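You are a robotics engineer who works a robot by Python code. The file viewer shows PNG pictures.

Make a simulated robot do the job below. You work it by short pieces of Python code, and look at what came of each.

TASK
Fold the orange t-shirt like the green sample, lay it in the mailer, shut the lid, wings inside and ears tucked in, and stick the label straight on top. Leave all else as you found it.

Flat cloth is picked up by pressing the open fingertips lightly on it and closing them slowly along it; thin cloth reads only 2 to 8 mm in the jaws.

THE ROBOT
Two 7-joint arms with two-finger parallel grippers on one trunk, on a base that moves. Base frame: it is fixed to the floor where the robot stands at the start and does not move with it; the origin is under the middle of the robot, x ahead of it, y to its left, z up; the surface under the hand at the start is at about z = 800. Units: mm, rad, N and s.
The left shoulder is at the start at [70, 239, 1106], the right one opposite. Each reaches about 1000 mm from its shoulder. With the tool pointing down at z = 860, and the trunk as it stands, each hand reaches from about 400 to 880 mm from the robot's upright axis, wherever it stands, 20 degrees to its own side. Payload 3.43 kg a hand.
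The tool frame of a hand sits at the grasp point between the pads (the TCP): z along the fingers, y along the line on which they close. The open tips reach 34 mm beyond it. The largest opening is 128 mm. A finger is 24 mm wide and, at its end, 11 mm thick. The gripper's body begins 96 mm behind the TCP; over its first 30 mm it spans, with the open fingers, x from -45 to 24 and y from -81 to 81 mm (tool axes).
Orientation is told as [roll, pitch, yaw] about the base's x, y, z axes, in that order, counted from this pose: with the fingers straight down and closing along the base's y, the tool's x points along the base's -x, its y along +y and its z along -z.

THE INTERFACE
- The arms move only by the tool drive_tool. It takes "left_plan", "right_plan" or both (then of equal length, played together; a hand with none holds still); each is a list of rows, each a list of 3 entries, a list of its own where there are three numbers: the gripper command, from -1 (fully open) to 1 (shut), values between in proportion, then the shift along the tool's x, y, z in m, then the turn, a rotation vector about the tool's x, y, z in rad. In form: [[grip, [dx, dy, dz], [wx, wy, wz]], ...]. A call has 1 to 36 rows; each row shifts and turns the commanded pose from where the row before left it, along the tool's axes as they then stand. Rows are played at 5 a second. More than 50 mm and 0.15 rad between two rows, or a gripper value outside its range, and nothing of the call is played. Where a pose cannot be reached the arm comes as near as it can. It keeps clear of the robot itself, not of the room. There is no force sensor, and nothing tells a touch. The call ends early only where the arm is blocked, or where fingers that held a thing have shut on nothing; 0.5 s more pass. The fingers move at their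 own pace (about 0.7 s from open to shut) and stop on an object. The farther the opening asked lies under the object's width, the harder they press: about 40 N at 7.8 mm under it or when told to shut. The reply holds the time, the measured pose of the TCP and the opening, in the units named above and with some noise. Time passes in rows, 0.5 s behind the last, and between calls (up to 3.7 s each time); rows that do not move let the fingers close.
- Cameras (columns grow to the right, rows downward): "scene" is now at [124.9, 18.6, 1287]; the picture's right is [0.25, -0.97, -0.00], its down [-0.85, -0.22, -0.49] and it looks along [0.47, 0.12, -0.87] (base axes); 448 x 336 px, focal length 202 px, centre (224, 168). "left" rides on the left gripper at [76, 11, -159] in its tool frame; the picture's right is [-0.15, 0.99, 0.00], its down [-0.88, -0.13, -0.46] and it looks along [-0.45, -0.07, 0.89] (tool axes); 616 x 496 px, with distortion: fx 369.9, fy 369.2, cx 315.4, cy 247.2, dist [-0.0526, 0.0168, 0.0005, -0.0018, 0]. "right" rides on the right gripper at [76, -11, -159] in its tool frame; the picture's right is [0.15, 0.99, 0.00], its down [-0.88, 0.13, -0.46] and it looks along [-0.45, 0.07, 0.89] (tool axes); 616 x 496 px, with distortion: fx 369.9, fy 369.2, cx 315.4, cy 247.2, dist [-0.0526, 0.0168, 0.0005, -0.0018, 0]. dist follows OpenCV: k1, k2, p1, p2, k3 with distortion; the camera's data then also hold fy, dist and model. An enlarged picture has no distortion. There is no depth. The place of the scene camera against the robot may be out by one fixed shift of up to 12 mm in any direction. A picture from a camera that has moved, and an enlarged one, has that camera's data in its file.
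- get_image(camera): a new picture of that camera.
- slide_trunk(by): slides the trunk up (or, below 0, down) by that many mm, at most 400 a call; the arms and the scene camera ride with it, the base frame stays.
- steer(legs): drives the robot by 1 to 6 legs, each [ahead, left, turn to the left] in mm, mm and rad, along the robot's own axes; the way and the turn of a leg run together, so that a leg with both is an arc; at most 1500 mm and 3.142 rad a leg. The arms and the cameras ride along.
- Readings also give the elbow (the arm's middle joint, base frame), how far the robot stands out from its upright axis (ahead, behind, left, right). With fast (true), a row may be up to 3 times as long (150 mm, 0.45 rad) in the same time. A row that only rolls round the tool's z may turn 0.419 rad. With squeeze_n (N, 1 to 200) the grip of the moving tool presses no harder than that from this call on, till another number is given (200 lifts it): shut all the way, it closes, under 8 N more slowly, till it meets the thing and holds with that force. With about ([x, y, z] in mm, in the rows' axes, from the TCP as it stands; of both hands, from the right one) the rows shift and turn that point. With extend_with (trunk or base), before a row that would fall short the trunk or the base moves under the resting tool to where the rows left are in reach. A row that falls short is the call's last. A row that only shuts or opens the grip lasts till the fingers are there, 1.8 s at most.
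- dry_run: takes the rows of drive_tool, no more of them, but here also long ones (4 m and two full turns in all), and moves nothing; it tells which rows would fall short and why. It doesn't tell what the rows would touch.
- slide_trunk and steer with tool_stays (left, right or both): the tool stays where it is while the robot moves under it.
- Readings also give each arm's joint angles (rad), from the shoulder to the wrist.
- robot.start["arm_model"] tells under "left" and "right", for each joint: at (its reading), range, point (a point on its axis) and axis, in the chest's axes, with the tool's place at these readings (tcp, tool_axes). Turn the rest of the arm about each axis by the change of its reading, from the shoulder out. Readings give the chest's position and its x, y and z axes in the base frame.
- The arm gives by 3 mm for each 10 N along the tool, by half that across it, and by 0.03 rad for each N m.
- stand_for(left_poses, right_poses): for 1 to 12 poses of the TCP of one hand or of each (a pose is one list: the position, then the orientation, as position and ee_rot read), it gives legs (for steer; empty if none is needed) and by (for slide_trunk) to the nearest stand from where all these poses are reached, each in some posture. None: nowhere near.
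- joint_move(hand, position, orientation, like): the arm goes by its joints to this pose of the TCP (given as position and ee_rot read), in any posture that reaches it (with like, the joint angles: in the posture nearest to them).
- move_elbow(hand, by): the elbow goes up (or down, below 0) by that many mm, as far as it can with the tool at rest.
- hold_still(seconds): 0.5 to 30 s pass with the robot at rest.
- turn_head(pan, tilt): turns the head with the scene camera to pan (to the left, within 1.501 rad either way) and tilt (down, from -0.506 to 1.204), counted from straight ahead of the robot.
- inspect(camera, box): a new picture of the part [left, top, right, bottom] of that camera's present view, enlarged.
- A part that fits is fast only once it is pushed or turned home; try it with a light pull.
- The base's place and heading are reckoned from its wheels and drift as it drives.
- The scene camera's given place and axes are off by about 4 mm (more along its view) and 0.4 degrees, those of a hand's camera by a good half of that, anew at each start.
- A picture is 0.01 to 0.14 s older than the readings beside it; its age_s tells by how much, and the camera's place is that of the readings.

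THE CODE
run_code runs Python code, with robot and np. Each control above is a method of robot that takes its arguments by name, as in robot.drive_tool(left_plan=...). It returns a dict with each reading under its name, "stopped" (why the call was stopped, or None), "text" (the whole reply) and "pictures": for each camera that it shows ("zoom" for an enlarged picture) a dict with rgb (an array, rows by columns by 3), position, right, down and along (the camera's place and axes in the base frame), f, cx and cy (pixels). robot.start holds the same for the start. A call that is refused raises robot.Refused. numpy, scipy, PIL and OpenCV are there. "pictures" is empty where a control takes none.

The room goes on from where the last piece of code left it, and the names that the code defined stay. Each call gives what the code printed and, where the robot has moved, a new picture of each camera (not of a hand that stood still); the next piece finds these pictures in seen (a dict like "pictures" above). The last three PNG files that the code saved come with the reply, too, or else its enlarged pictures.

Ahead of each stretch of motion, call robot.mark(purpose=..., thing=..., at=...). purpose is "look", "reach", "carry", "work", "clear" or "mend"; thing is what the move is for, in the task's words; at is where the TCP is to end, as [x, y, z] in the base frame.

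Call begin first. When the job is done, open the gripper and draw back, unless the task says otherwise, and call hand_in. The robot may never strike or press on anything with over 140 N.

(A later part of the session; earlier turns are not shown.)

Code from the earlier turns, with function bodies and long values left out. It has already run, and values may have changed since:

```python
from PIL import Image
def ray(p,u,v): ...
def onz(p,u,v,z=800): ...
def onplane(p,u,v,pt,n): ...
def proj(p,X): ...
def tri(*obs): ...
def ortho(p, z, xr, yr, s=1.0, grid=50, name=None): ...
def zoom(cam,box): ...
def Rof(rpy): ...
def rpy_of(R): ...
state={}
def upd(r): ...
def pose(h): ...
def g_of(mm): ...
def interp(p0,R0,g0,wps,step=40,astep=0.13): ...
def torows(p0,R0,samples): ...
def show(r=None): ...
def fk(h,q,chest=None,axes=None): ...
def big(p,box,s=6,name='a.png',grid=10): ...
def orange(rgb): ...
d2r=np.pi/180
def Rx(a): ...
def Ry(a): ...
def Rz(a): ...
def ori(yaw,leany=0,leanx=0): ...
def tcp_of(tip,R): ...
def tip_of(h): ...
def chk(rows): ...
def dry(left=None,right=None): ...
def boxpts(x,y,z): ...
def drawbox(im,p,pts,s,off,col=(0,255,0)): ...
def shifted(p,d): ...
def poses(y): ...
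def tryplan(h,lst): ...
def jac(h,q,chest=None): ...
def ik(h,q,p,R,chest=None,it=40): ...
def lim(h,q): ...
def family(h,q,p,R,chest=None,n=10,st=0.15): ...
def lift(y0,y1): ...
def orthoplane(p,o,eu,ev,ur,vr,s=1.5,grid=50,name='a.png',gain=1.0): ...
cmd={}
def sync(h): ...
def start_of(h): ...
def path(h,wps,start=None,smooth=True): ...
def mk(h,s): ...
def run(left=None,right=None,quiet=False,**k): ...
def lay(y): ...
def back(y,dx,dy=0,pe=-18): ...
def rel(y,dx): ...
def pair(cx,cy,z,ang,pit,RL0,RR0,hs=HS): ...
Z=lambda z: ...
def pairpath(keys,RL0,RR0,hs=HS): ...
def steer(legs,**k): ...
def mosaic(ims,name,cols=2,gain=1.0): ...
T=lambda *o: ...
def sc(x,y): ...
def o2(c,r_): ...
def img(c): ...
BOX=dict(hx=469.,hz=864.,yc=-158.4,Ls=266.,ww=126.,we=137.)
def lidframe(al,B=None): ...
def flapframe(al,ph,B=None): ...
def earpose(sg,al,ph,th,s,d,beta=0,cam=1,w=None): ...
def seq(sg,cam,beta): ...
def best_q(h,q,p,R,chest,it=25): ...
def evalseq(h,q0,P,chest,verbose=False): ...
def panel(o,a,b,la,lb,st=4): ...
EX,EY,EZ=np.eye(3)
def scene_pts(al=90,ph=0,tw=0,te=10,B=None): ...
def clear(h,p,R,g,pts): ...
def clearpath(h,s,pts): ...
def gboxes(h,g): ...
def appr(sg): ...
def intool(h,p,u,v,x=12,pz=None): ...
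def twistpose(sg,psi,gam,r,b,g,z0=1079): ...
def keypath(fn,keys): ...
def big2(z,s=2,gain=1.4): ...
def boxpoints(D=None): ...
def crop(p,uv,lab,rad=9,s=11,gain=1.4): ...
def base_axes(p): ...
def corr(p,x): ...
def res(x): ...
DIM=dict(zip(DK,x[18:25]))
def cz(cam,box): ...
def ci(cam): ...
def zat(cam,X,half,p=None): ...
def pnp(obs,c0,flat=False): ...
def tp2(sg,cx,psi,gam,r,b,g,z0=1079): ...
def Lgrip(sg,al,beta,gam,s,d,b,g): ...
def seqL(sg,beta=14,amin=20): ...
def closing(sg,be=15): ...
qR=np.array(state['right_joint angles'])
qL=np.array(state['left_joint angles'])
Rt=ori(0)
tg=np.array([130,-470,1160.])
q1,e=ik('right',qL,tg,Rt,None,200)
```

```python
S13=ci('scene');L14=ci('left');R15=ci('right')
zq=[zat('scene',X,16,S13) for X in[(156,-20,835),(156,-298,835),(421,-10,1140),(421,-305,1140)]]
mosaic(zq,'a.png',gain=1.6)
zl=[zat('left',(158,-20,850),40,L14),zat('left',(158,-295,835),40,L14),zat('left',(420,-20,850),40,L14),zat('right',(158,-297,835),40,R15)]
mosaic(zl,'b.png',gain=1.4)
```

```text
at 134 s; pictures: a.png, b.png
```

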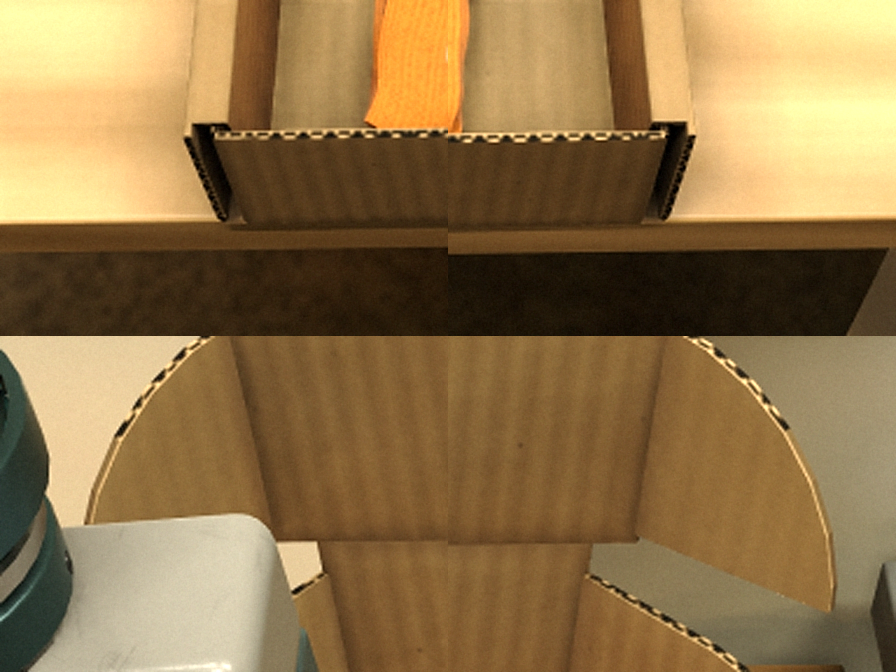

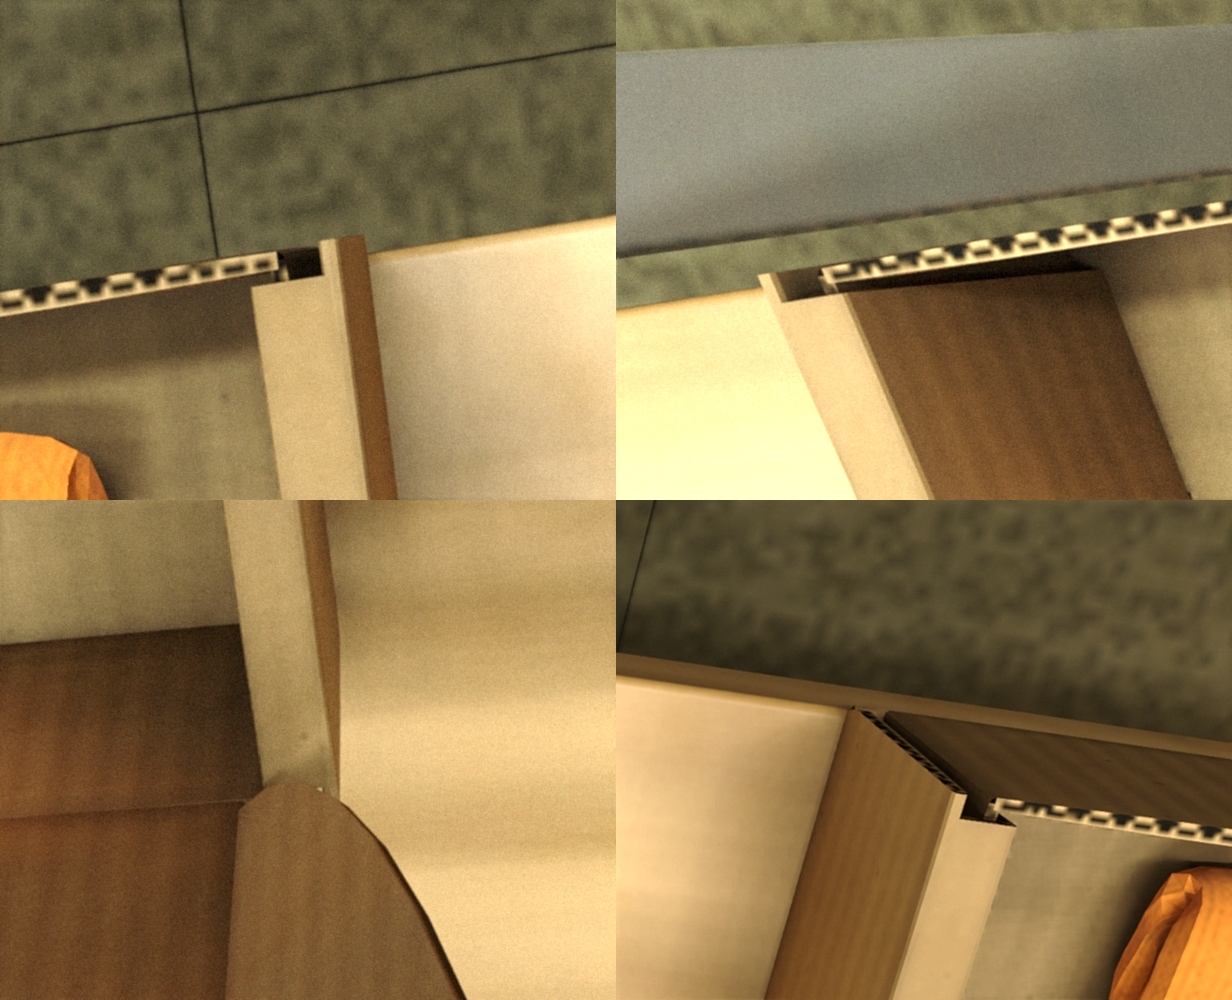

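```python
oS=[(zq[0],'otfL',184,136),(zq[0],'obfL',221,220),(zq[0],'itfL',229,123),(zq[1],'otfR',696-448,135),(zq[1],'obfR',668-448,219),(zq[1],'itfR',651-448,122)]
oL=[(zl[0],'otfL',335,239),(zl[0],'obfL',364,236),(zl[0],'itfL',251,286),(zl[1],'otfR',758-616,275),(zl[1],'itfR',847-616,293),(zl[1],'ibfR',1101-616,268),(zl[2],'otbL',334,795-500)]
oR=[(zl[3],'otfR',954-616,792-500),(zl[3],'obfR',851-616,708-500),(zl[3],'itfR',1016-616,825-500)]
pnp(oS,[288,-159,801],True);pnp(oL,[288,-159,801],True);bp=pnp(oS+oL+oR,[288,-159,801],True)
zt=bp[2]+DIM['h']
for nm,p,pts in[('L slot',zl[0],[(335,239),(319,241),(277,252),(277,268),(251,286),(323,276)]),('R slot',zl[1],[(758-616,275),(771-616,273),(821-616,268)]),('R slot (R)',zl[3],[(954-616,292),(967-616,295),(998-616,297)])]:
    print(nm,[(onz(p,u,v,zt)-bp[:3]).round(1)[:2].tolist() for u,v in pts])
print('ear roots',onplane(zq[2],276,541-336,(bp[0]+133,0,0),EX).round(1),onplane(zq[3],638-448,541-336,(bp[0]+133,0,0),EX).round(1),'wing roots',onplane(zq[2],326,574-336,(bp[0]+133,0,0),EX).round(1),onplane(zq[3],588-448,574-336,(bp[0]+133,0,0),EX).round(1))
```

```text
pose [ 287.83 -158.01  801.1    -0.     -0.      0.05] res mm [ 0.6 -0.3  0.   0.6  0.1 -0.3 -0.3 -0.5 -0.5  0.6  0.2 -0.1  0.  -0.  -0. ]
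pose [ 290.03 -158.24  801.09   -0.      0.      0.12] res mm [-0.4 -0.   0.3 -0.3 -0.5 -0.2  0.7  0.3 -0.3 -0.2 -0.3 -0.5  0.5  1.4 -0.1 -0.1  0. ]
pose [ 289.51 -157.77  801.09   -0.     -0.      0.15] res mm [ 0.7 -1.6  0.1 -0.7  0.2 -1.6 -0.5 -2.3 -0.7 -1.2 -0.  -1.8 -0.1 -0.9  0.6 -1.1 -0.1 -1.   0.9 -0.4 -0.1 -0.8 -0.1 -1.2  1.   0.8 -0.7 -0.7 -1.4 -2.1 -0.6
 -0.9 -0.1 -0.1 -0.1]
L slot [[-132.5, 142.7], [-132.6, 140.5], [-132.1, 134.7], [-130.2, 134.4], [-128.5, 130.6], [-128.4, 140.4]]
R slot [[-132.3, -144.2], [-132.3, -142.0], [-131.9, -133.9]]
R slot (R) [[-131.9, -142.6], [-131.7, -140.3], [-132.1, -135.0]]
ear roots [ 422.5  -19.  1128.8] [ 422.5 -296.5 1129.8] wing roots [ 422.5  -29.7 1118.9] [ 422.5 -285.1 1120.2]
at 134 s; pictures: none, as the robot has not moved
```

```python
BOX.update(hx=421.5,yc=-158.0,hz=864.5,ww=127.6,we=138.6,Ls=266.)
def LG(sg,al,psi,gam,s,d,b,g,be=0):
    H,e,n=lidframe(al);yv=sg*EY;c=gam*d2r;a=psi*d2r;be=be*d2r
    e2=e*np.cos(be)-n*np.sin(be);n2=n*np.cos(be)+e*np.sin(be)
    u=yv*np.cos(a)+n2*np.sin(a);m0=yv*np.sin(a)-n2*np.cos(a)
    z=-e2*np.cos(c)-m0*np.sin(c);m=m0*np.cos(c)-e2*np.sin(c)
    tip=H+e*s+n*d+yv*(BOX['ww']+b)-m*g/2
    return tip,np.stack([u,np.cross(z,u),z],1),g
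pre=[LG(sg,90,90,6,215,85,58,70) for sg in(1,-1)]
sl=path('left',[(*pre[0],9)]);sr=path('right',[(*pre[1],9)])
a1,a2,V=keypath(LG,[(90,90,6,215,85,58,70,0),(90,90,6,215,40,58,70,3),(90,91,7,215,18,56,68,3),(90,93,10,215,18.5,20,38,5),(90,96,13.5,215,19,-1.2,20,6)])
P0=scene_pts(tw=44,te=41);clearpath('left',sl+a1[:6],P0);clearpath('right',sr+a2[:6],P0)
P1=scene_pts(tw=95,te=92);clearpath('left',a1[-1:],P1)
dry(sl+a1,sr+a2)
c1,c2,V=keypath(LG,[(90,96,13.5,215,19,-1.2,20,0),(12,96,13.5,213.5,19,-1.2,20,8)])
ex=[[(tcp_of(t,R),R,0) for t,R in closing(sg)[-5:]] for sg in(1,-1)]
dry(a1[-1:]+c1+ex[0],a2[-1:]+c2+ex[1])
```

```text
left {'lid': (2.6, 'F-', 14), 'flap': (2.7, 'F-', 14), 'wing': (7.6, 'F-', 14), 'ear': (10.5, 'F+', 13), 'walls': (221.4, 'f+', 14), 'shelf': (185.4, 'rail', 14), 'table': (277.6, 'f+', 0)}
right {'lid': (2.6, 'F+', 14), 'flap': (2.7, 'F+', 14), 'wing': (7.6, 'F+', 14), 'ear': (10.5, 'F-', 13), 'walls': (221.4, 'f-', 14), 'shelf': (77.4, 'rail', 14), 'table': (278.2, 'f-', 13)}
left {'lid': (2.1, 'F-', 0), 'flap': (2.4, 'F-', 0), 'wing': (0.9, 'f+', 0), 'ear': (0.3, 'F+', 0), 'walls': (215.0, 'f+', 0), 'shelf': (173.8, 'rail', 0), 'table': (276.9, 'f+', 0)}
{'left_plan': (26, (np.float64(17.8), np.float64(0.014))), 'right_plan': (26, (np.float64(29.3), np.float64(0.014)))} every row is in reach
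{'left_plan': (14, (np.float64(168.0), np.float64(0.486))), 'right_plan': (14, (np.float64(334.2), np.float64(0.486)))} every row is in reach
at 134 s; pictures: scene
```

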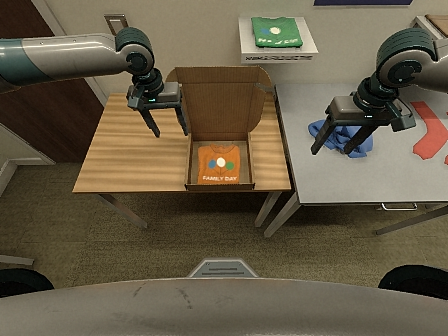

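```python
robot.mark(purpose='reach',thing='mailer lid',at=[403,-40,1115])
r=run(sl+a1,sr+a2)
a=cz('left',[220,70,480,350]);b=cz('right',[150,70,410,350]);mosaic([a,b],'a.png',gain=1.6)
Z23=cz('scene',[160,60,280,200]);Image.fromarray(big2(Z23,2.2)).save('b.png')
```

```text
left tip [ 402.9  -38.5 1083.2] err [-0.7  2.5  1.4] rot err [ 0.5 -0.1 -0.1] gap 20.4 elbow [140.0, 249.0, 1370.0] q [1.424, 0.487, -1.515, 1.318, 1.58, -1.339, 0.92]
right tip [ 403.2 -274.8 1082.1] err [-0.2  0.1  0.3] rot err [-0.4  0.3  0.1] gap 19.9 elbow [139.0, -561.0, 1365.0] q [1.41, 0.456, -1.492, 1.288, 1.571, -1.354, 0.908]
at 140 s; pictures: scene, right, left, a.png, b.png
```

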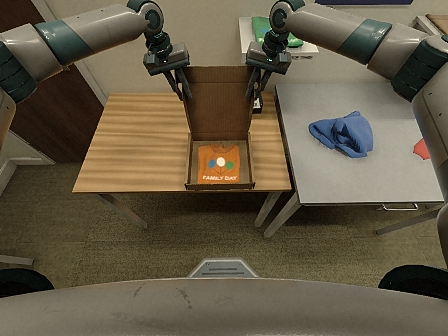

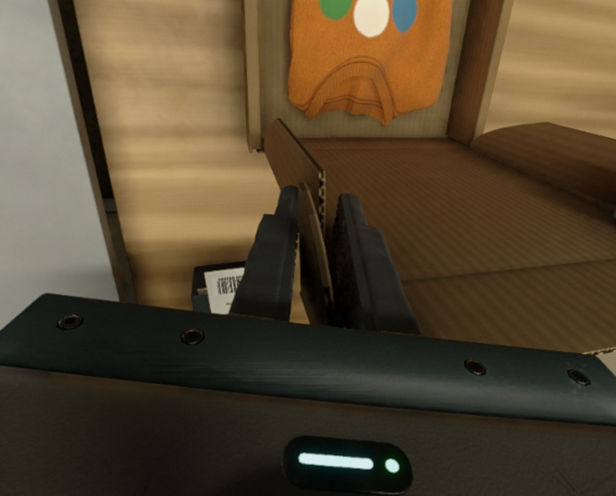

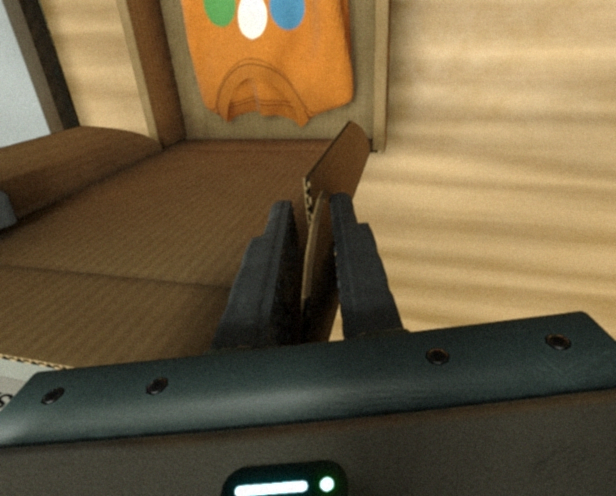

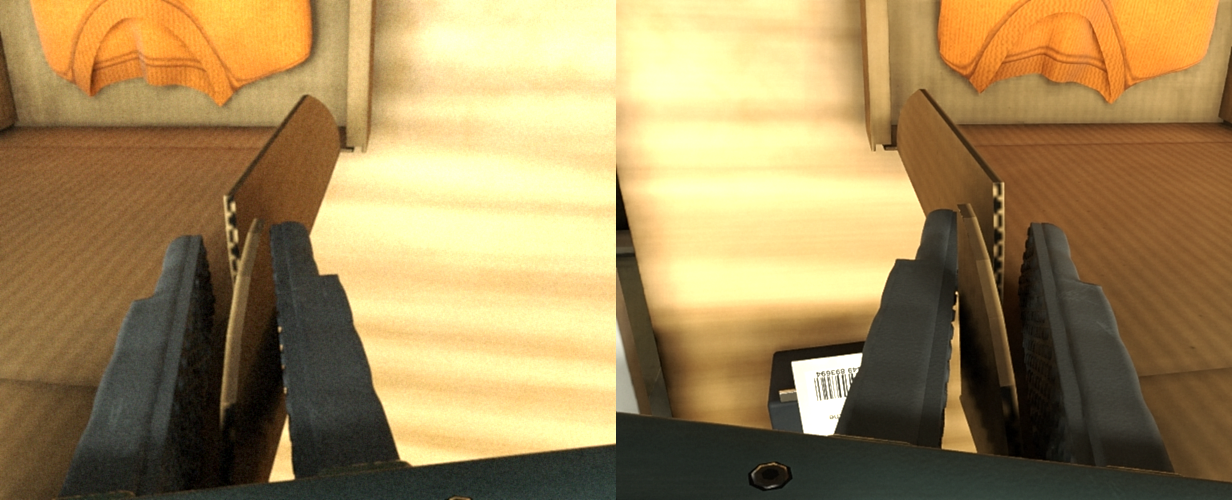

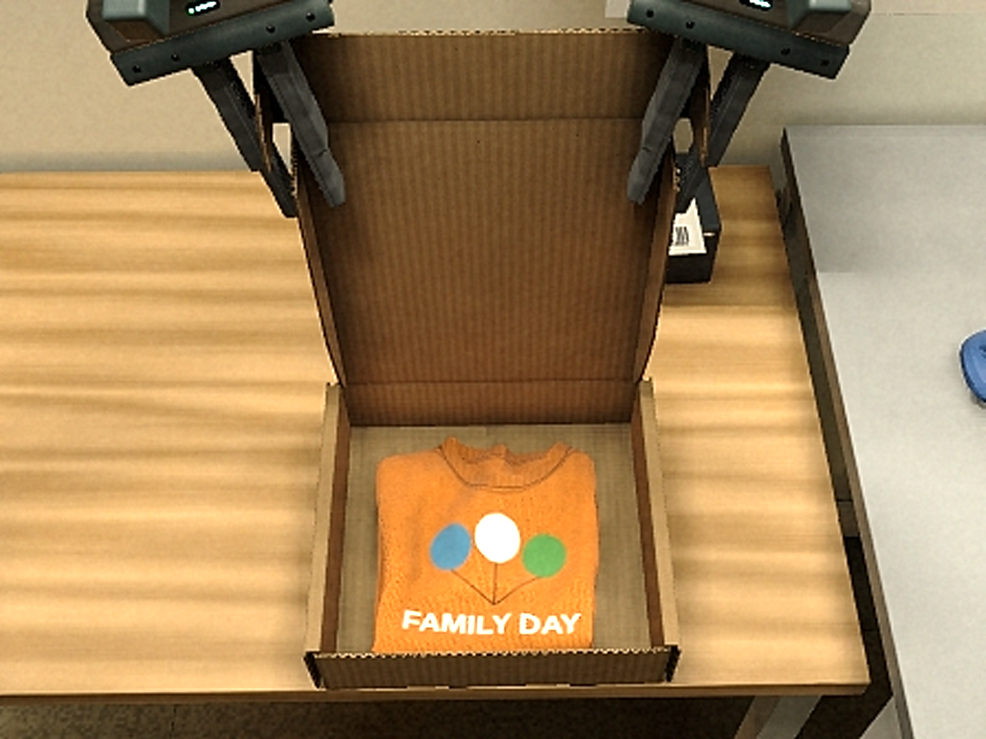

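```python
print('L wing',onz(a,229,196,1114.5).round(1),onz(a,305,96,974.5).round(1),'wall inner back',onz(a,347,146,864.4).round(1),'inner',onz(a,350,0,864.4).round(1))
print('R wing',onz(b,999-616,183,1114.5).round(1),onz(b,922-616,90,974.5).round(1),'wall inner back',onz(b,892-616,144,864.4).round(1),'inner',onz(b,888-616,0,864.4).round(1))
print('ears',onz(a,258,219,1137).round(1),onz(b,964-616,205,1137).round(1))
```

```text
L wing [ 370.7  -34.5 1114.5] [371.1 -35.3 974.5] wall inner back [420.6 -25.2 864.4] inner [339.3 -26.  864.4]
R wing [ 371.3 -281.9 1114.5] [ 371.6 -282.2  974.5] wall inner back [ 421.5 -286.   864.4] inner [ 341.4 -286.   864.4]
ears [ 368.2  -22.1 1137. ] [ 369.1 -295.4 1137. ]
at 140 s; pictures: none, as the robot has not moved
```

```python
robot.mark(purpose='work',thing='mailer lid',at=[263,-40,1057])
def LG2(sg,hx,*a):
    h0=BOX['hx'];BOX['hx']=hx;o=LG(sg,*a);BOX['hx']=h0;return o
c1,c2,V=keypath(LG2,[(421.5,90,96,13.5,215,19,-1.2,20,0),(422,86,96,13.5,213,19,-1.2,20,3),(423,55,96,13.5,213,19,-1.2,20,9)])
r=run(c1,c2)
Z23=cz('scene',[160,75,280,205]);Image.fromarray(big2(Z23,2.2)).save('b.png')
```

```text
left tip [ 284.4  -39.3 1031.5] err [-0.5  1.7  0.9] rot err [ 0.4 -0.2  0.2] gap 20.4 elbow [59.0, 349.0, 1299.0] q [1.183, 0.757, -1.656, 2.178, 0.49, -1.185, 1.667]
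right tip [ 284.7 -274.8 1030.7] err [-0.1  0.1  0.1] rot err [-0.3 -0.1 -0.2] gap 19.7 elbow [54.0, -664.0, 1290.0] q [1.159, 0.735, -1.623, 2.162, 0.497, -1.194, 1.637]
at 143 s; pictures: scene, right, left, b.png
```

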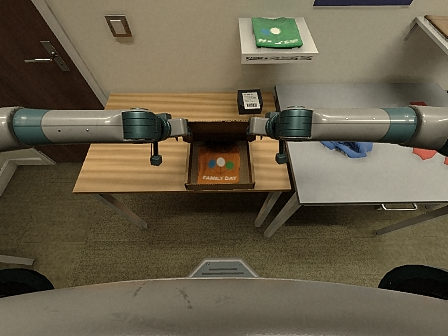

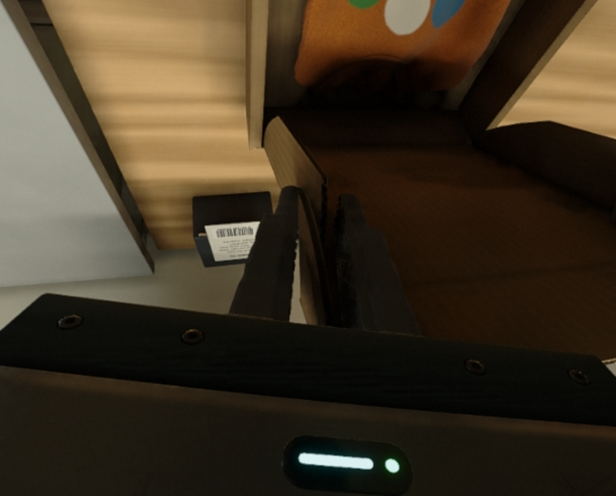

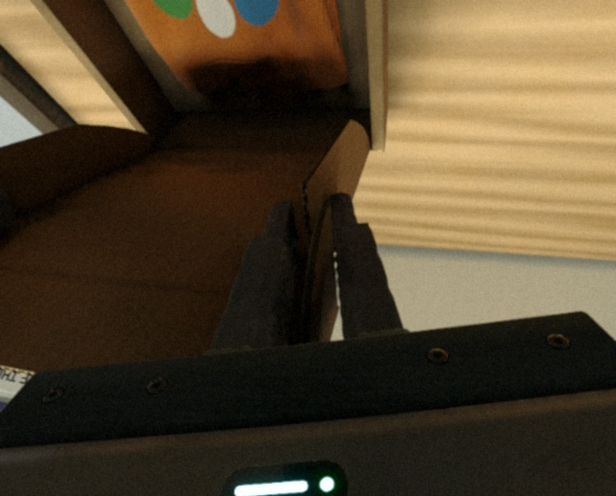

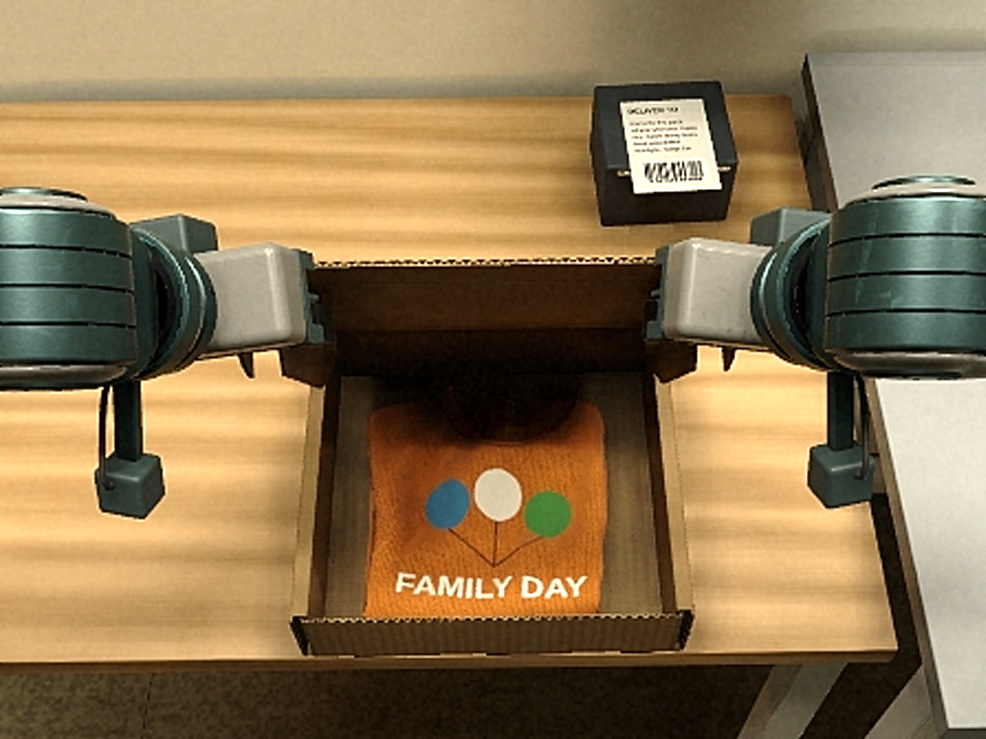

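```python
c1,c2,V=keypath(LG2,[(423,55,96,13.5,213,19,-1.2,20,0),(423,22,96,13.5,213,19,-1.2,20,10),(423,12,96,13.5,213,19,-1.2,20,5)])
robot.mark(purpose='work',thing='mailer lid',at=[178,-33,899])
r=run(c1,c2)
Z23=cz('scene',[160,110,280,215]);Image.fromarray(big2(Z23,2.2)).save('b.png')
a=cz('left',[160,20,480,350]);b=cz('right',[150,20,470,350]);mosaic([a,b],'a.png',gain=2.2)
```

```text
left tip [207.7 -39.2 892.6] err [-1.   1.9  0.9] rot err [ 0.1 -0.1  0.4] gap 20.2 elbow [-65.0, 311.0, 1117.0] q [0.557, 0.644, -1.815, 1.813, -1.058, -1.295, 2.147]
right tip [ 208.3 -275.6  892.1] err [-0.3 -0.8  0.6] rot err [-0.3  0.1 -0.1] gap 19.7 elbow [-75.0, -629.0, 1113.0] q [0.543, 0.637, -1.785, 1.808, -1.063, -1.257, 2.128]
at 147 s; pictures: scene, right, left, b.png, a.png
```

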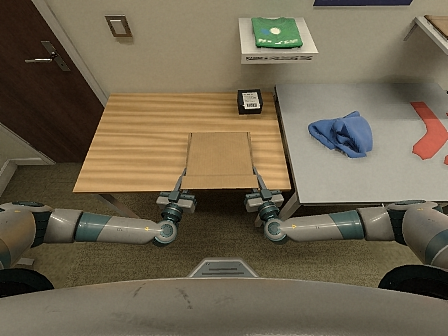

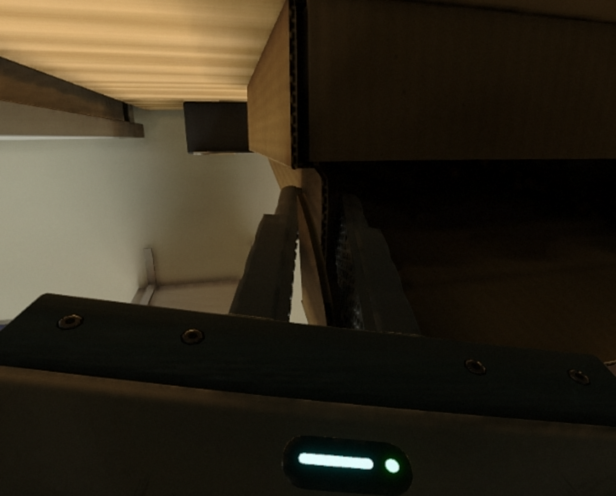

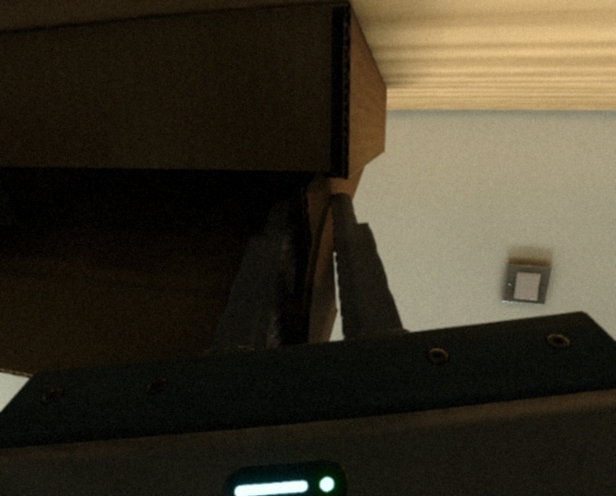

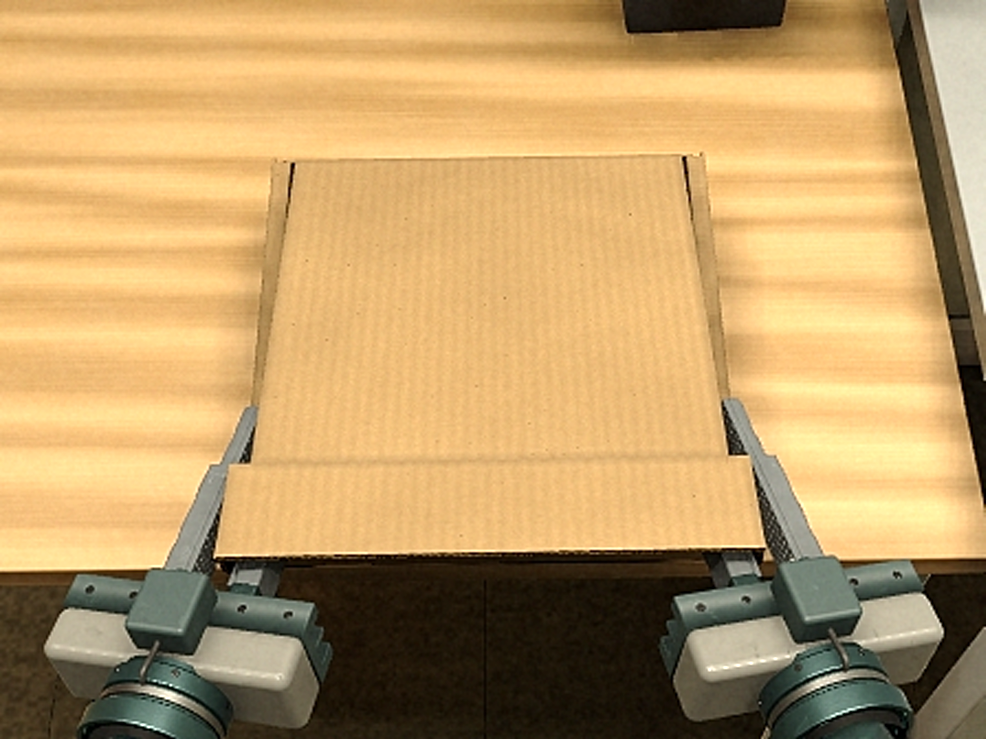

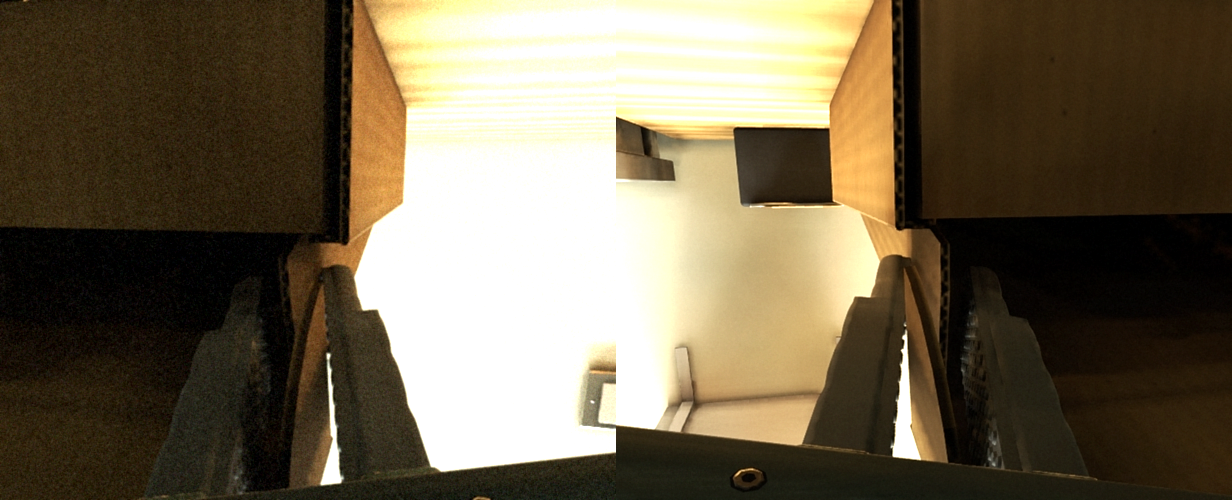

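```python
BOX.update(hx=423.,yc=-157.)
def LG3(sg,al,psi,gam,s,d,b,g,be): return LG(sg,al,psi,gam,s,d,b,g,be)
c1,c2,V=keypath(LG3,[(12,96,13.5,213,19,-2.2,20,0,0),(12,92,10,213,20,16,36,0,2),(12,90,6,214,22,56,72,0,4),(12,90,3,255,27,60,70,8,3),(12,90,0,286,30,60,68,15,4)])
P0=scene_pts(al=12,tw=90,te=45);clearpath('left',c1[5:],P0);dry(c1,c2)
robot.mark(purpose='reach',thing='mailer ears',at=[107,-4,910])
r=run(c1,c2)
Z24=cz('scene',[160,110,280,215]);Image.fromarray(big2(Z24,2.2)).save('b.png')
def gam_(z,g=0.5): return (255*(z['rgb']/255.)**g).astype(np.uint8)
a=cz('left',[160,20,520,350]);b=cz('right',[110,20,470,350]);mosaic([gam_(a),gam_(b)],'a.png')
```

```text
left {'lid': (8.0, 'F-', 0), 'flap': (2.7, 'F-', 3), 'wing': (9.9, 'f-', 3), 'ear': (10.1, 'f+', 5), 'walls': (19.1, 'f-', 3), 'shelf': (434.2, 'f-', 0), 'table': (75.5, 'f+', 0)}
{'left_plan': (13, (np.float64(16.7), np.float64(0.062))), 'right_plan': (13, (np.float64(16.7), np.float64(0.062)))} every row is in reach
left tip [136.3  -3.3 895. ] err [-0.7  0.1  0.4] rot err [-0.1  0.1  0. ] gap 69.3 elbow [-84.0, 321.0, 1113.0] q [0.501, 0.672, -1.777, 2.112, -0.714, -1.576, 1.791]
right tip [ 137.3 -310.9  894.5] err [ 0.3 -0.3 -0.1] rot err [-0.2  0.1  0.1] gap 68.9 elbow [-97.0, -637.0, 1107.0] q [0.476, 0.66, -1.735, 2.101, -0.719, -1.548, 1.749]
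at 151 s; pictures: scene, right, left, b.png, a.png
```

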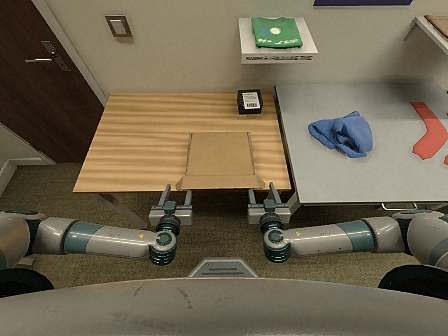

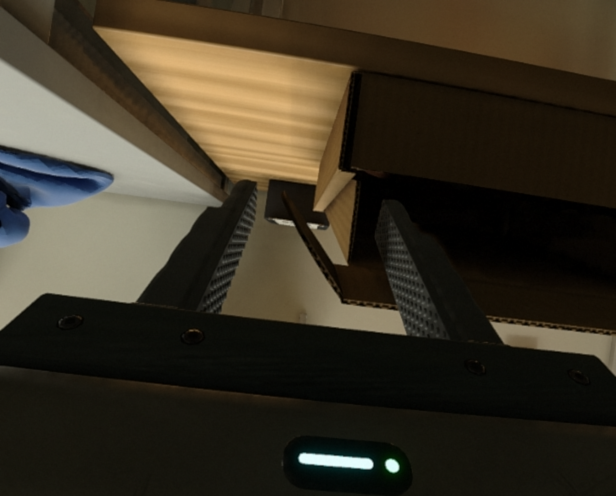

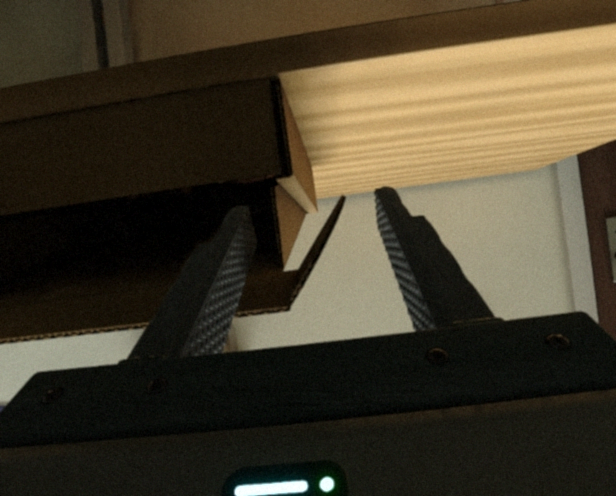

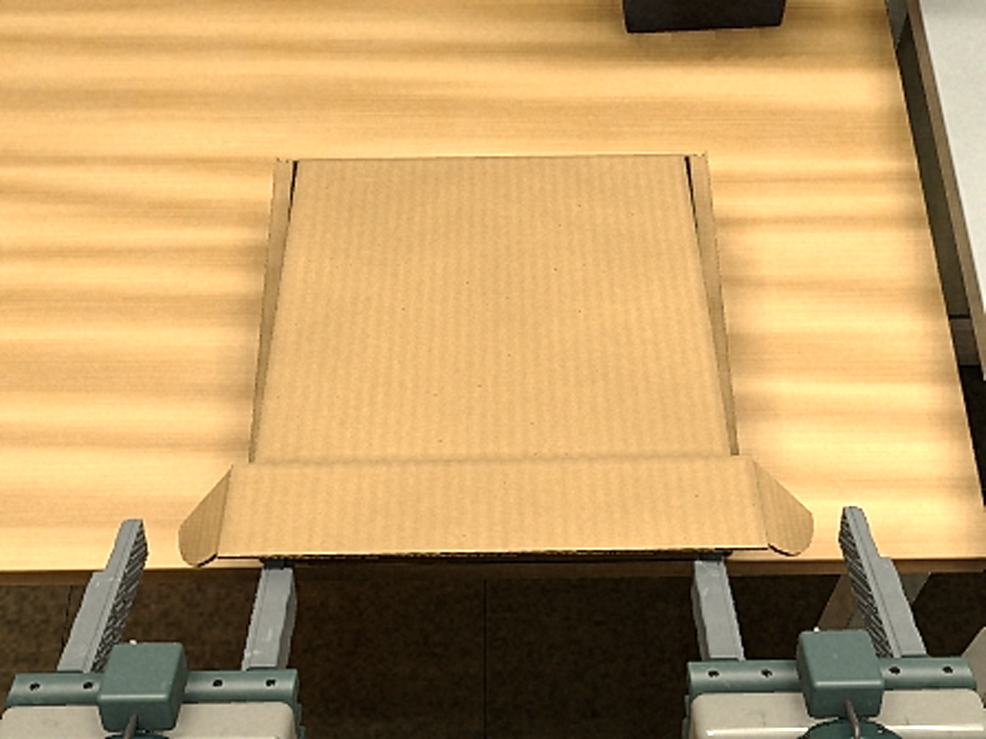

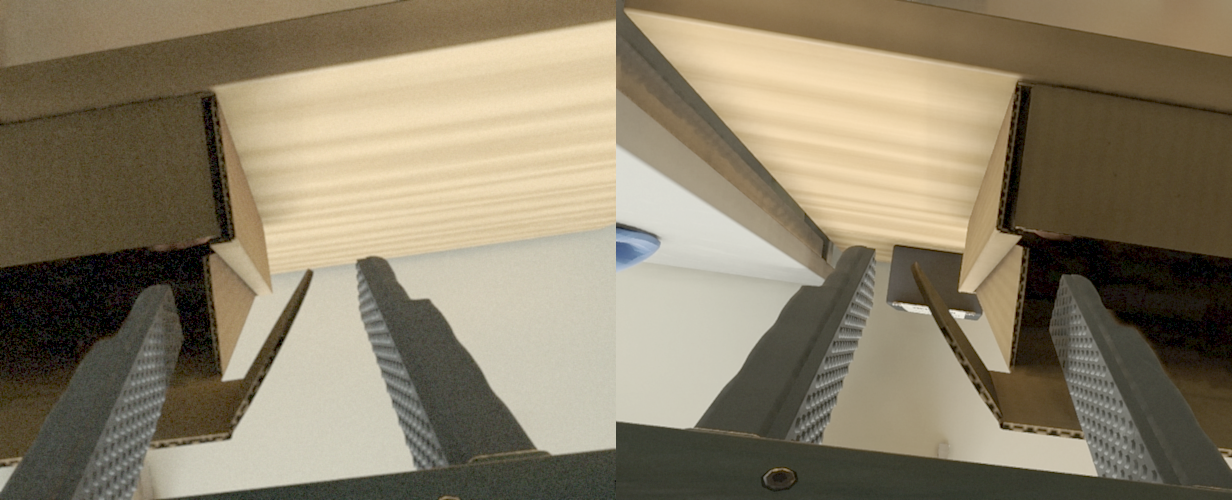

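```python
L15=ci('left');R16=ci('right');S14=ci('scene')
zl=[zat('left',(158,-14,832),75,L15),zat('left',(135,-18,920),75,L15)];zr=[zat('right',(158,-300,832),75,R16),zat('right',(135,-296,920),75,R16)]
mosaic([gam_(z,.45) for z in zl+zr],'a.png')
zq=[zat('scene',X,16,S14) for X in[(135,-18,925),(135,-296,925),(423,-20,864),(423,-294,864)]]
mosaic(zq,'b.png',gain=1.1)
```

```text
at 151 s; pictures: a.png, b.png
```

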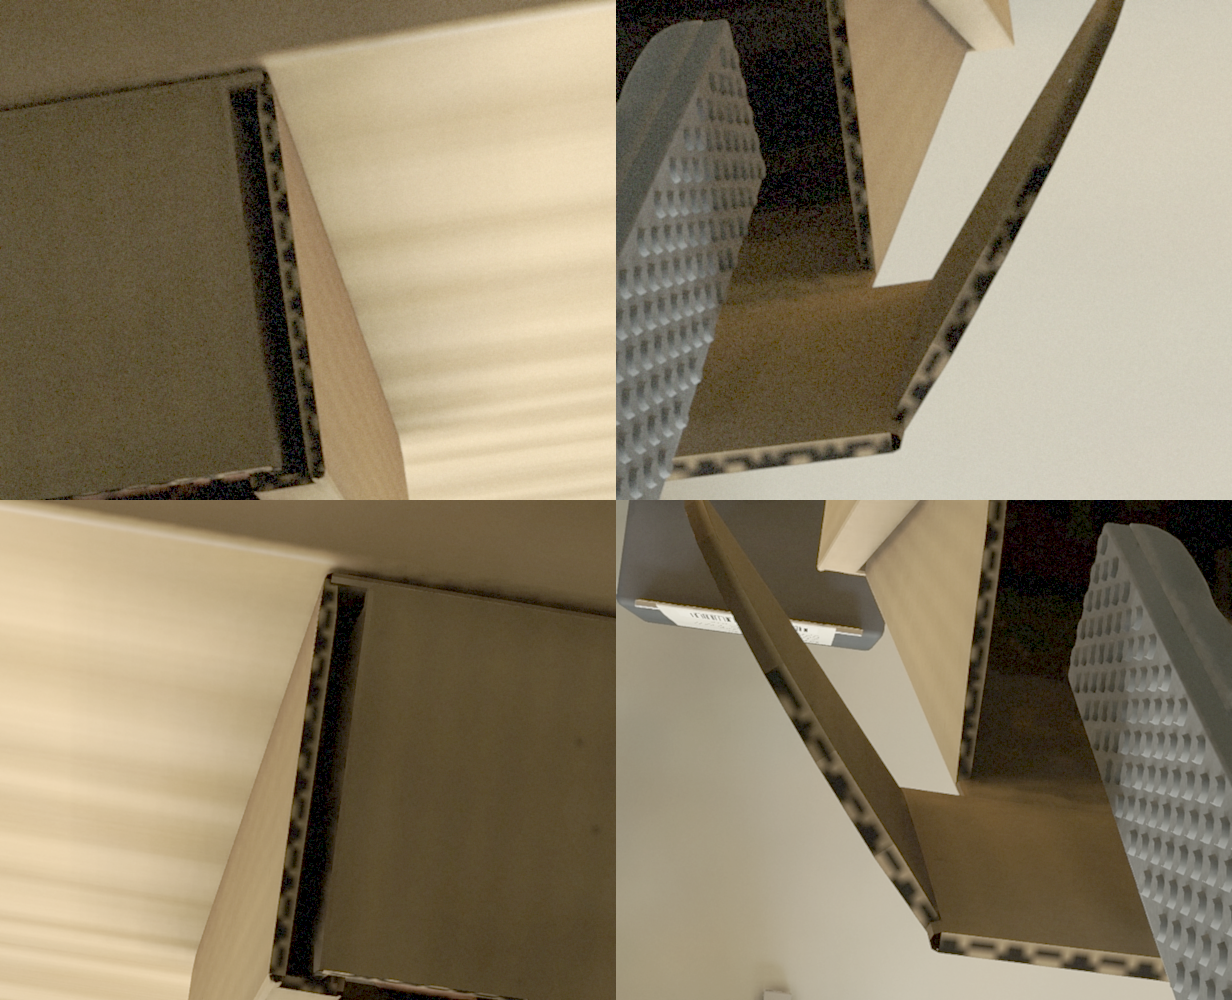

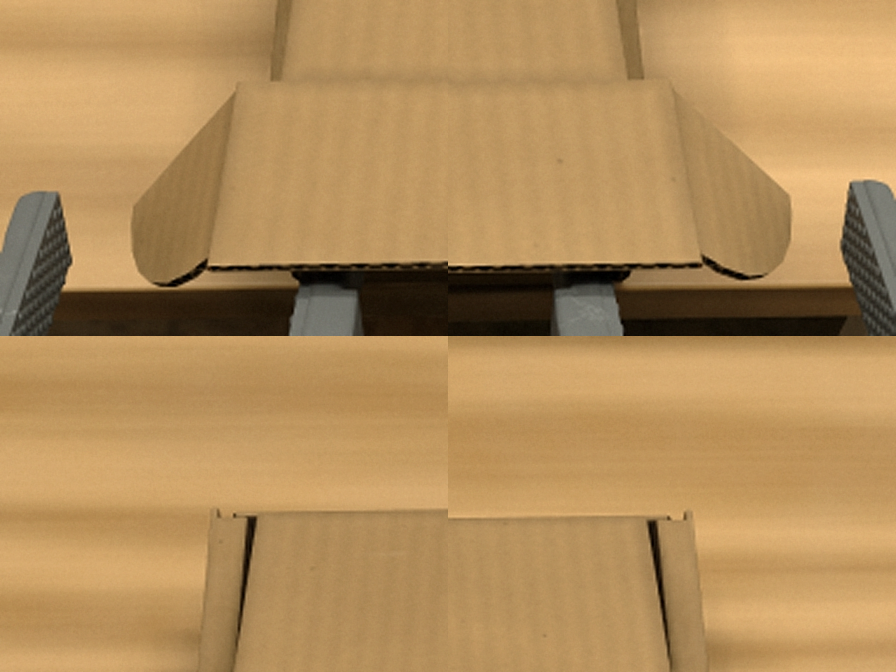

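```python
bp=pnp([(zl[0],'obfL',268,68),(zl[0],'otfL',326,478),(zr[0],'obfR',328,572-500),(zr[0],'otfR',270,979-500),(zq[2],'otbL',214,508-336),(zq[3],'otbR',692-448,510-336)],[290,-157,801],True)
xf=bp[0]-DIM['xo']
print('xf',xf)
for nm,p,pts in[('L',zl[0],[(326,478),(310,476),(279,466),(268,68),(256,88),(230,90),(262,280),(284,278)]),('R',zr[0],[(270,479),(286,477),(321,470),(328,72),(338,88),(366,92),(312,280),(343,283)])]:
    print(nm,[onplane(p,u,v,(xf,0,0),EX)[1:].round(1).tolist() for u,v in pts])
print('flap free corner top L',tri((zl[1],893-616,451),(zq[0],209,264)),'R',tri((zr[1],938-616,952-500),(zq[1],701-448,262)))
print('flap root corner L',tri((zl[1],933-616,280),(zq[0],238,84)),'R',tri((zr[1],903-616,788-500),(zq[1],670-448,82)))
print('fingers L',[intool('left',zl[1],u-616,v) for u,v in[(724,21),(616,262)]],'R',[intool('right',zr[1],u-616,v-500) for u,v in[(1104,524),(1232,790)]],state['left_finger_gap'],state['right_finger_gap'])
```

```text
pose [ 291.62 -158.5   801.17   -0.      0.01   -0.07] res mm [ 1.3 -1.2  0.1 -2.2 -1.4 -2.6 -0.5 -2.7 -0.6 -2.  -0.3 -1.1  0.7 -0.1  0.5]
xf 158.8041920308288
L [[-15.7, 866.6], [-18.1, 865.9], [-22.7, 863.7], [-16.6, 802.2], [-18.9, 805.0], [-22.9, 804.6], [-21.7, 834.7], [-18.2, 834.9]]
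R [[-300.5, 867.0], [-298.1, 866.3], [-292.8, 864.5], [-299.8, 803.3], [-298.0, 805.5], [-293.6, 805.4], [-298.1, 835.5], [-293.2, 835.3]]
flap free corner top L (array([101.6, -19.9, 941.6]), [0.3, 0.3]) R (array([ 101.1, -296.5,  942.6]), [0.7, 0.7])
flap root corner L (array([161.1, -19.8, 925.7]), [0.6, 0.6]) R (array([ 160.9, -296.3,  926.7]), [1.1, 1.1])
fingers L [array([ 12. , -36.4,  30.3]), array([ 12. , -36. , -34.1])] R [array([12. , 33.1, 25.7]), array([ 12. ,  33.3, -44.3])] 69.3 68.9
at 151 s; pictures: none, as the robot has not moved
```

```python
BOX.update(hx=423.2,yc=-157.6,hz=864.3,Ls=267.,we=138.3)
def EP(sg,al,ph,w,g,s=20,d=31,be=15,psi=90.8):
    F,e,n=flapframe(al,ph);yv=sg*EY;a=psi*d2r;b=be*d2r
    u=yv*np.cos(a)+n*np.sin(a);tip=F+e*s+n*d+yv*w
    z=-e*np.cos(b)+u*np.sin(b);x=u*np.cos(b)+e*np.sin(b)
    return tip,np.stack([x,np.cross(z,x),z],1),g
c1,c2,V=keypath(EP,[(12,0,154,68,0),(13.1,-1,148,46,3),(13.1,-1,141,18,4),(13.1,-1,138,6,3),(13.1,-1,138,0,2)])
d1,d2,V=keypath(EP,[(13.1,-1,138,0,0),(11,-1,138,0,2),(3,1,138,0,6),(0.5,3,138,0,4)])
e1,e2,V=keypath(EP,[(0.5,3,138,0,0),(0.4,14,138,0,5),(0.4,27,138,0,5)])
print((c1[0][0]-cmd['left'][0]).round(1),(c2[0][0]-cmd['right'][0]).round(1))
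dry(c1+d1+e1,c2+d2+e2)
robot.mark(purpose='work',thing='mailer ears',at=d1[-1][0].round().tolist())
r=run(c1+d1,c2+d2)
L16=ci('left');R17=ci('right')
zl=zat('left',(155,-20,828),100,L16);zr=zat('right',(155,-296,828),100,R17);mosaic([gam_(zl,.45),gam_(zr,.45)],'a.png')
Z25=cz('scene',[160,120,280,215]);Image.fromarray(big2(Z25,2.2,1.2)).save('b.png')
```

```text
[-0.7 -2.2  2.4] [-0.7  1.   2.4]
{'left_plan': (34, (np.float64(8.8), np.float64(0.048))), 'right_plan': (34, (np.float64(8.8), np.float64(0.048)))} every row is in reach
left tip [137.2 -19.6 835.7] err [-0.4 -0.2  0.9] rot err [ 0.1 -0.   0.3] gap 1.7 elbow [-108.0, 269.0, 1069.0] q [0.396, 0.531, -1.82, 1.71, -1.042, -1.571, 2.042]
right tip [ 138.  -295.   834.4] err [ 0.4  0.4 -0.4] rot err [-0.4 -0.   0.3] gap 1.7 elbow [-119.0, -588.0, 1066.0] q [0.38, 0.529, -1.791, 1.702, -1.061, -1.524, 2.021]
at 158 s; pictures: scene, right, left, a.png, b.png
```

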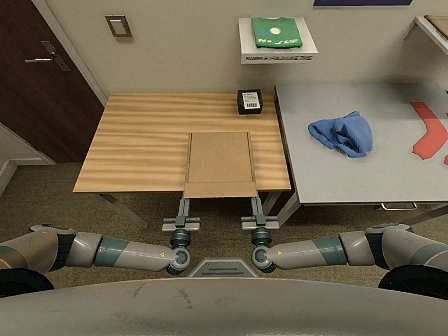

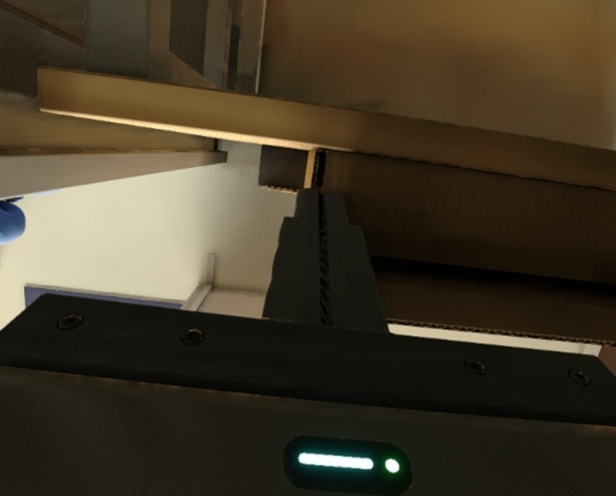

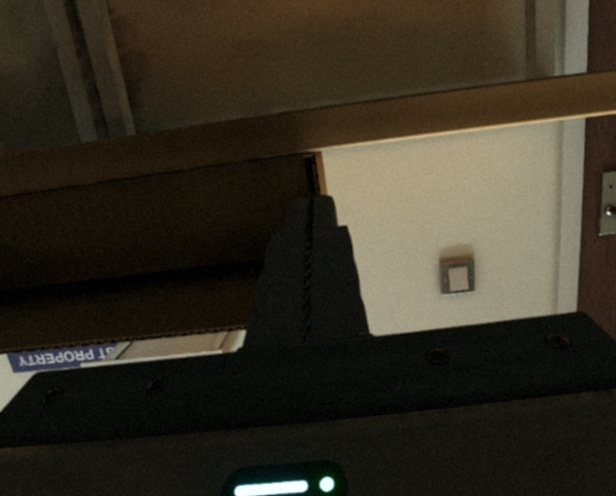

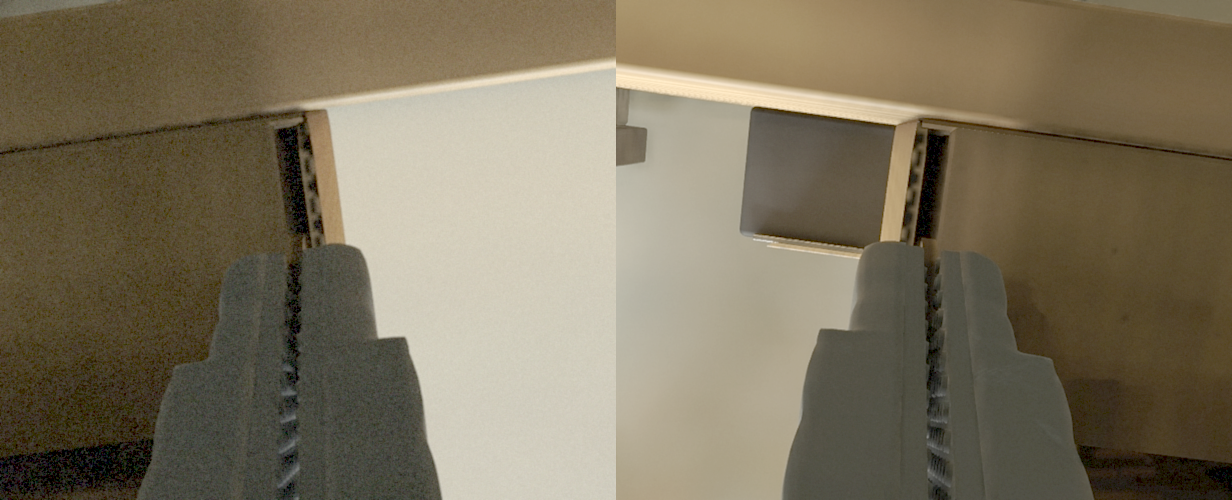

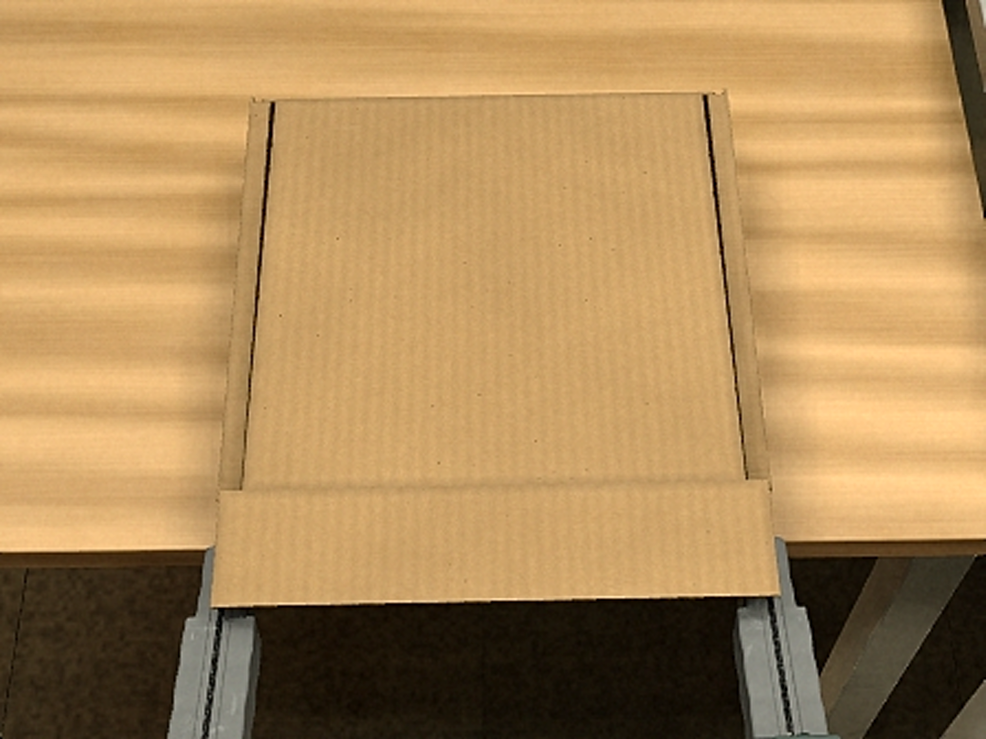

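```python
zl2=cz('left',[275,145,350,205]);zr2=cz('right',[280,140,355,200]);mosaic([gam_(zl2,.42),gam_(zr2,.42)],'a.png')
zl3=cz('left',[0,200,280,425]);zr3=cz('right',[340,190,616,412]);mosaic([gam_(zl3,.4),gam_(zr3,.4)],'b.png')
xf=158.8
print('ear tips on x=152',onplane(zl,295,236,(152,0,0),EX).round(1),onplane(zr,928-616,239,(152,0,0),EX).round(1))
print('slot bottom',onplane(zl,288,127,(xf,0,0),EX).round(1),onplane(zr,938-616,133,(xf,0,0),EX).round(1))
print('front wall top',onplane(R17,420,261,(xf,0,0),EX).round(1),onplane(R17,600,282,(xf,0,0),EX).round(1),onplane(L16,100,280,(xf,0,0),EX).round(1))
s=2.2
for u,v in[(220,491),(770,479),(212,607),(779,595)]: print([onz(Z25,u/s,v/s,z).round(1).tolist() for z in(866,875)])
print('flap edge R cam',[onplane(R17,u,v,(x_,0,0),EX).round(1).tolist() for u,v in[(420,325)] for x_ in(93,96,99)])
```

```text
ear tips on x=152 [152.  -21.7 824.1] [ 152.  -295.3  825.2]
slot bottom [158.8 -20.7 803.6] [ 158.8 -295.7  805.1]
front wall top [ 158.8 -223.2  864.7] [158.8 -92.5 864.3] [ 158.8 -170.6  864.9]
[[160.0, -16.9, 866.0], [155.7, -18.8, 875.0]]
[[162.3, -301.7, 866.0], [158.0, -300.0, 875.0]]
[[96.5, -17.9, 866.0], [92.9, -19.7, 875.0]]
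[[98.2, -300.1, 866.0], [94.7, -298.4, 875.0]]
flap edge R cam [[93.0, -240.9, 879.8], [96.0, -239.7, 881.1], [99.0, -238.4, 882.5]]
at 158 s; pictures: a.png, b.png
```

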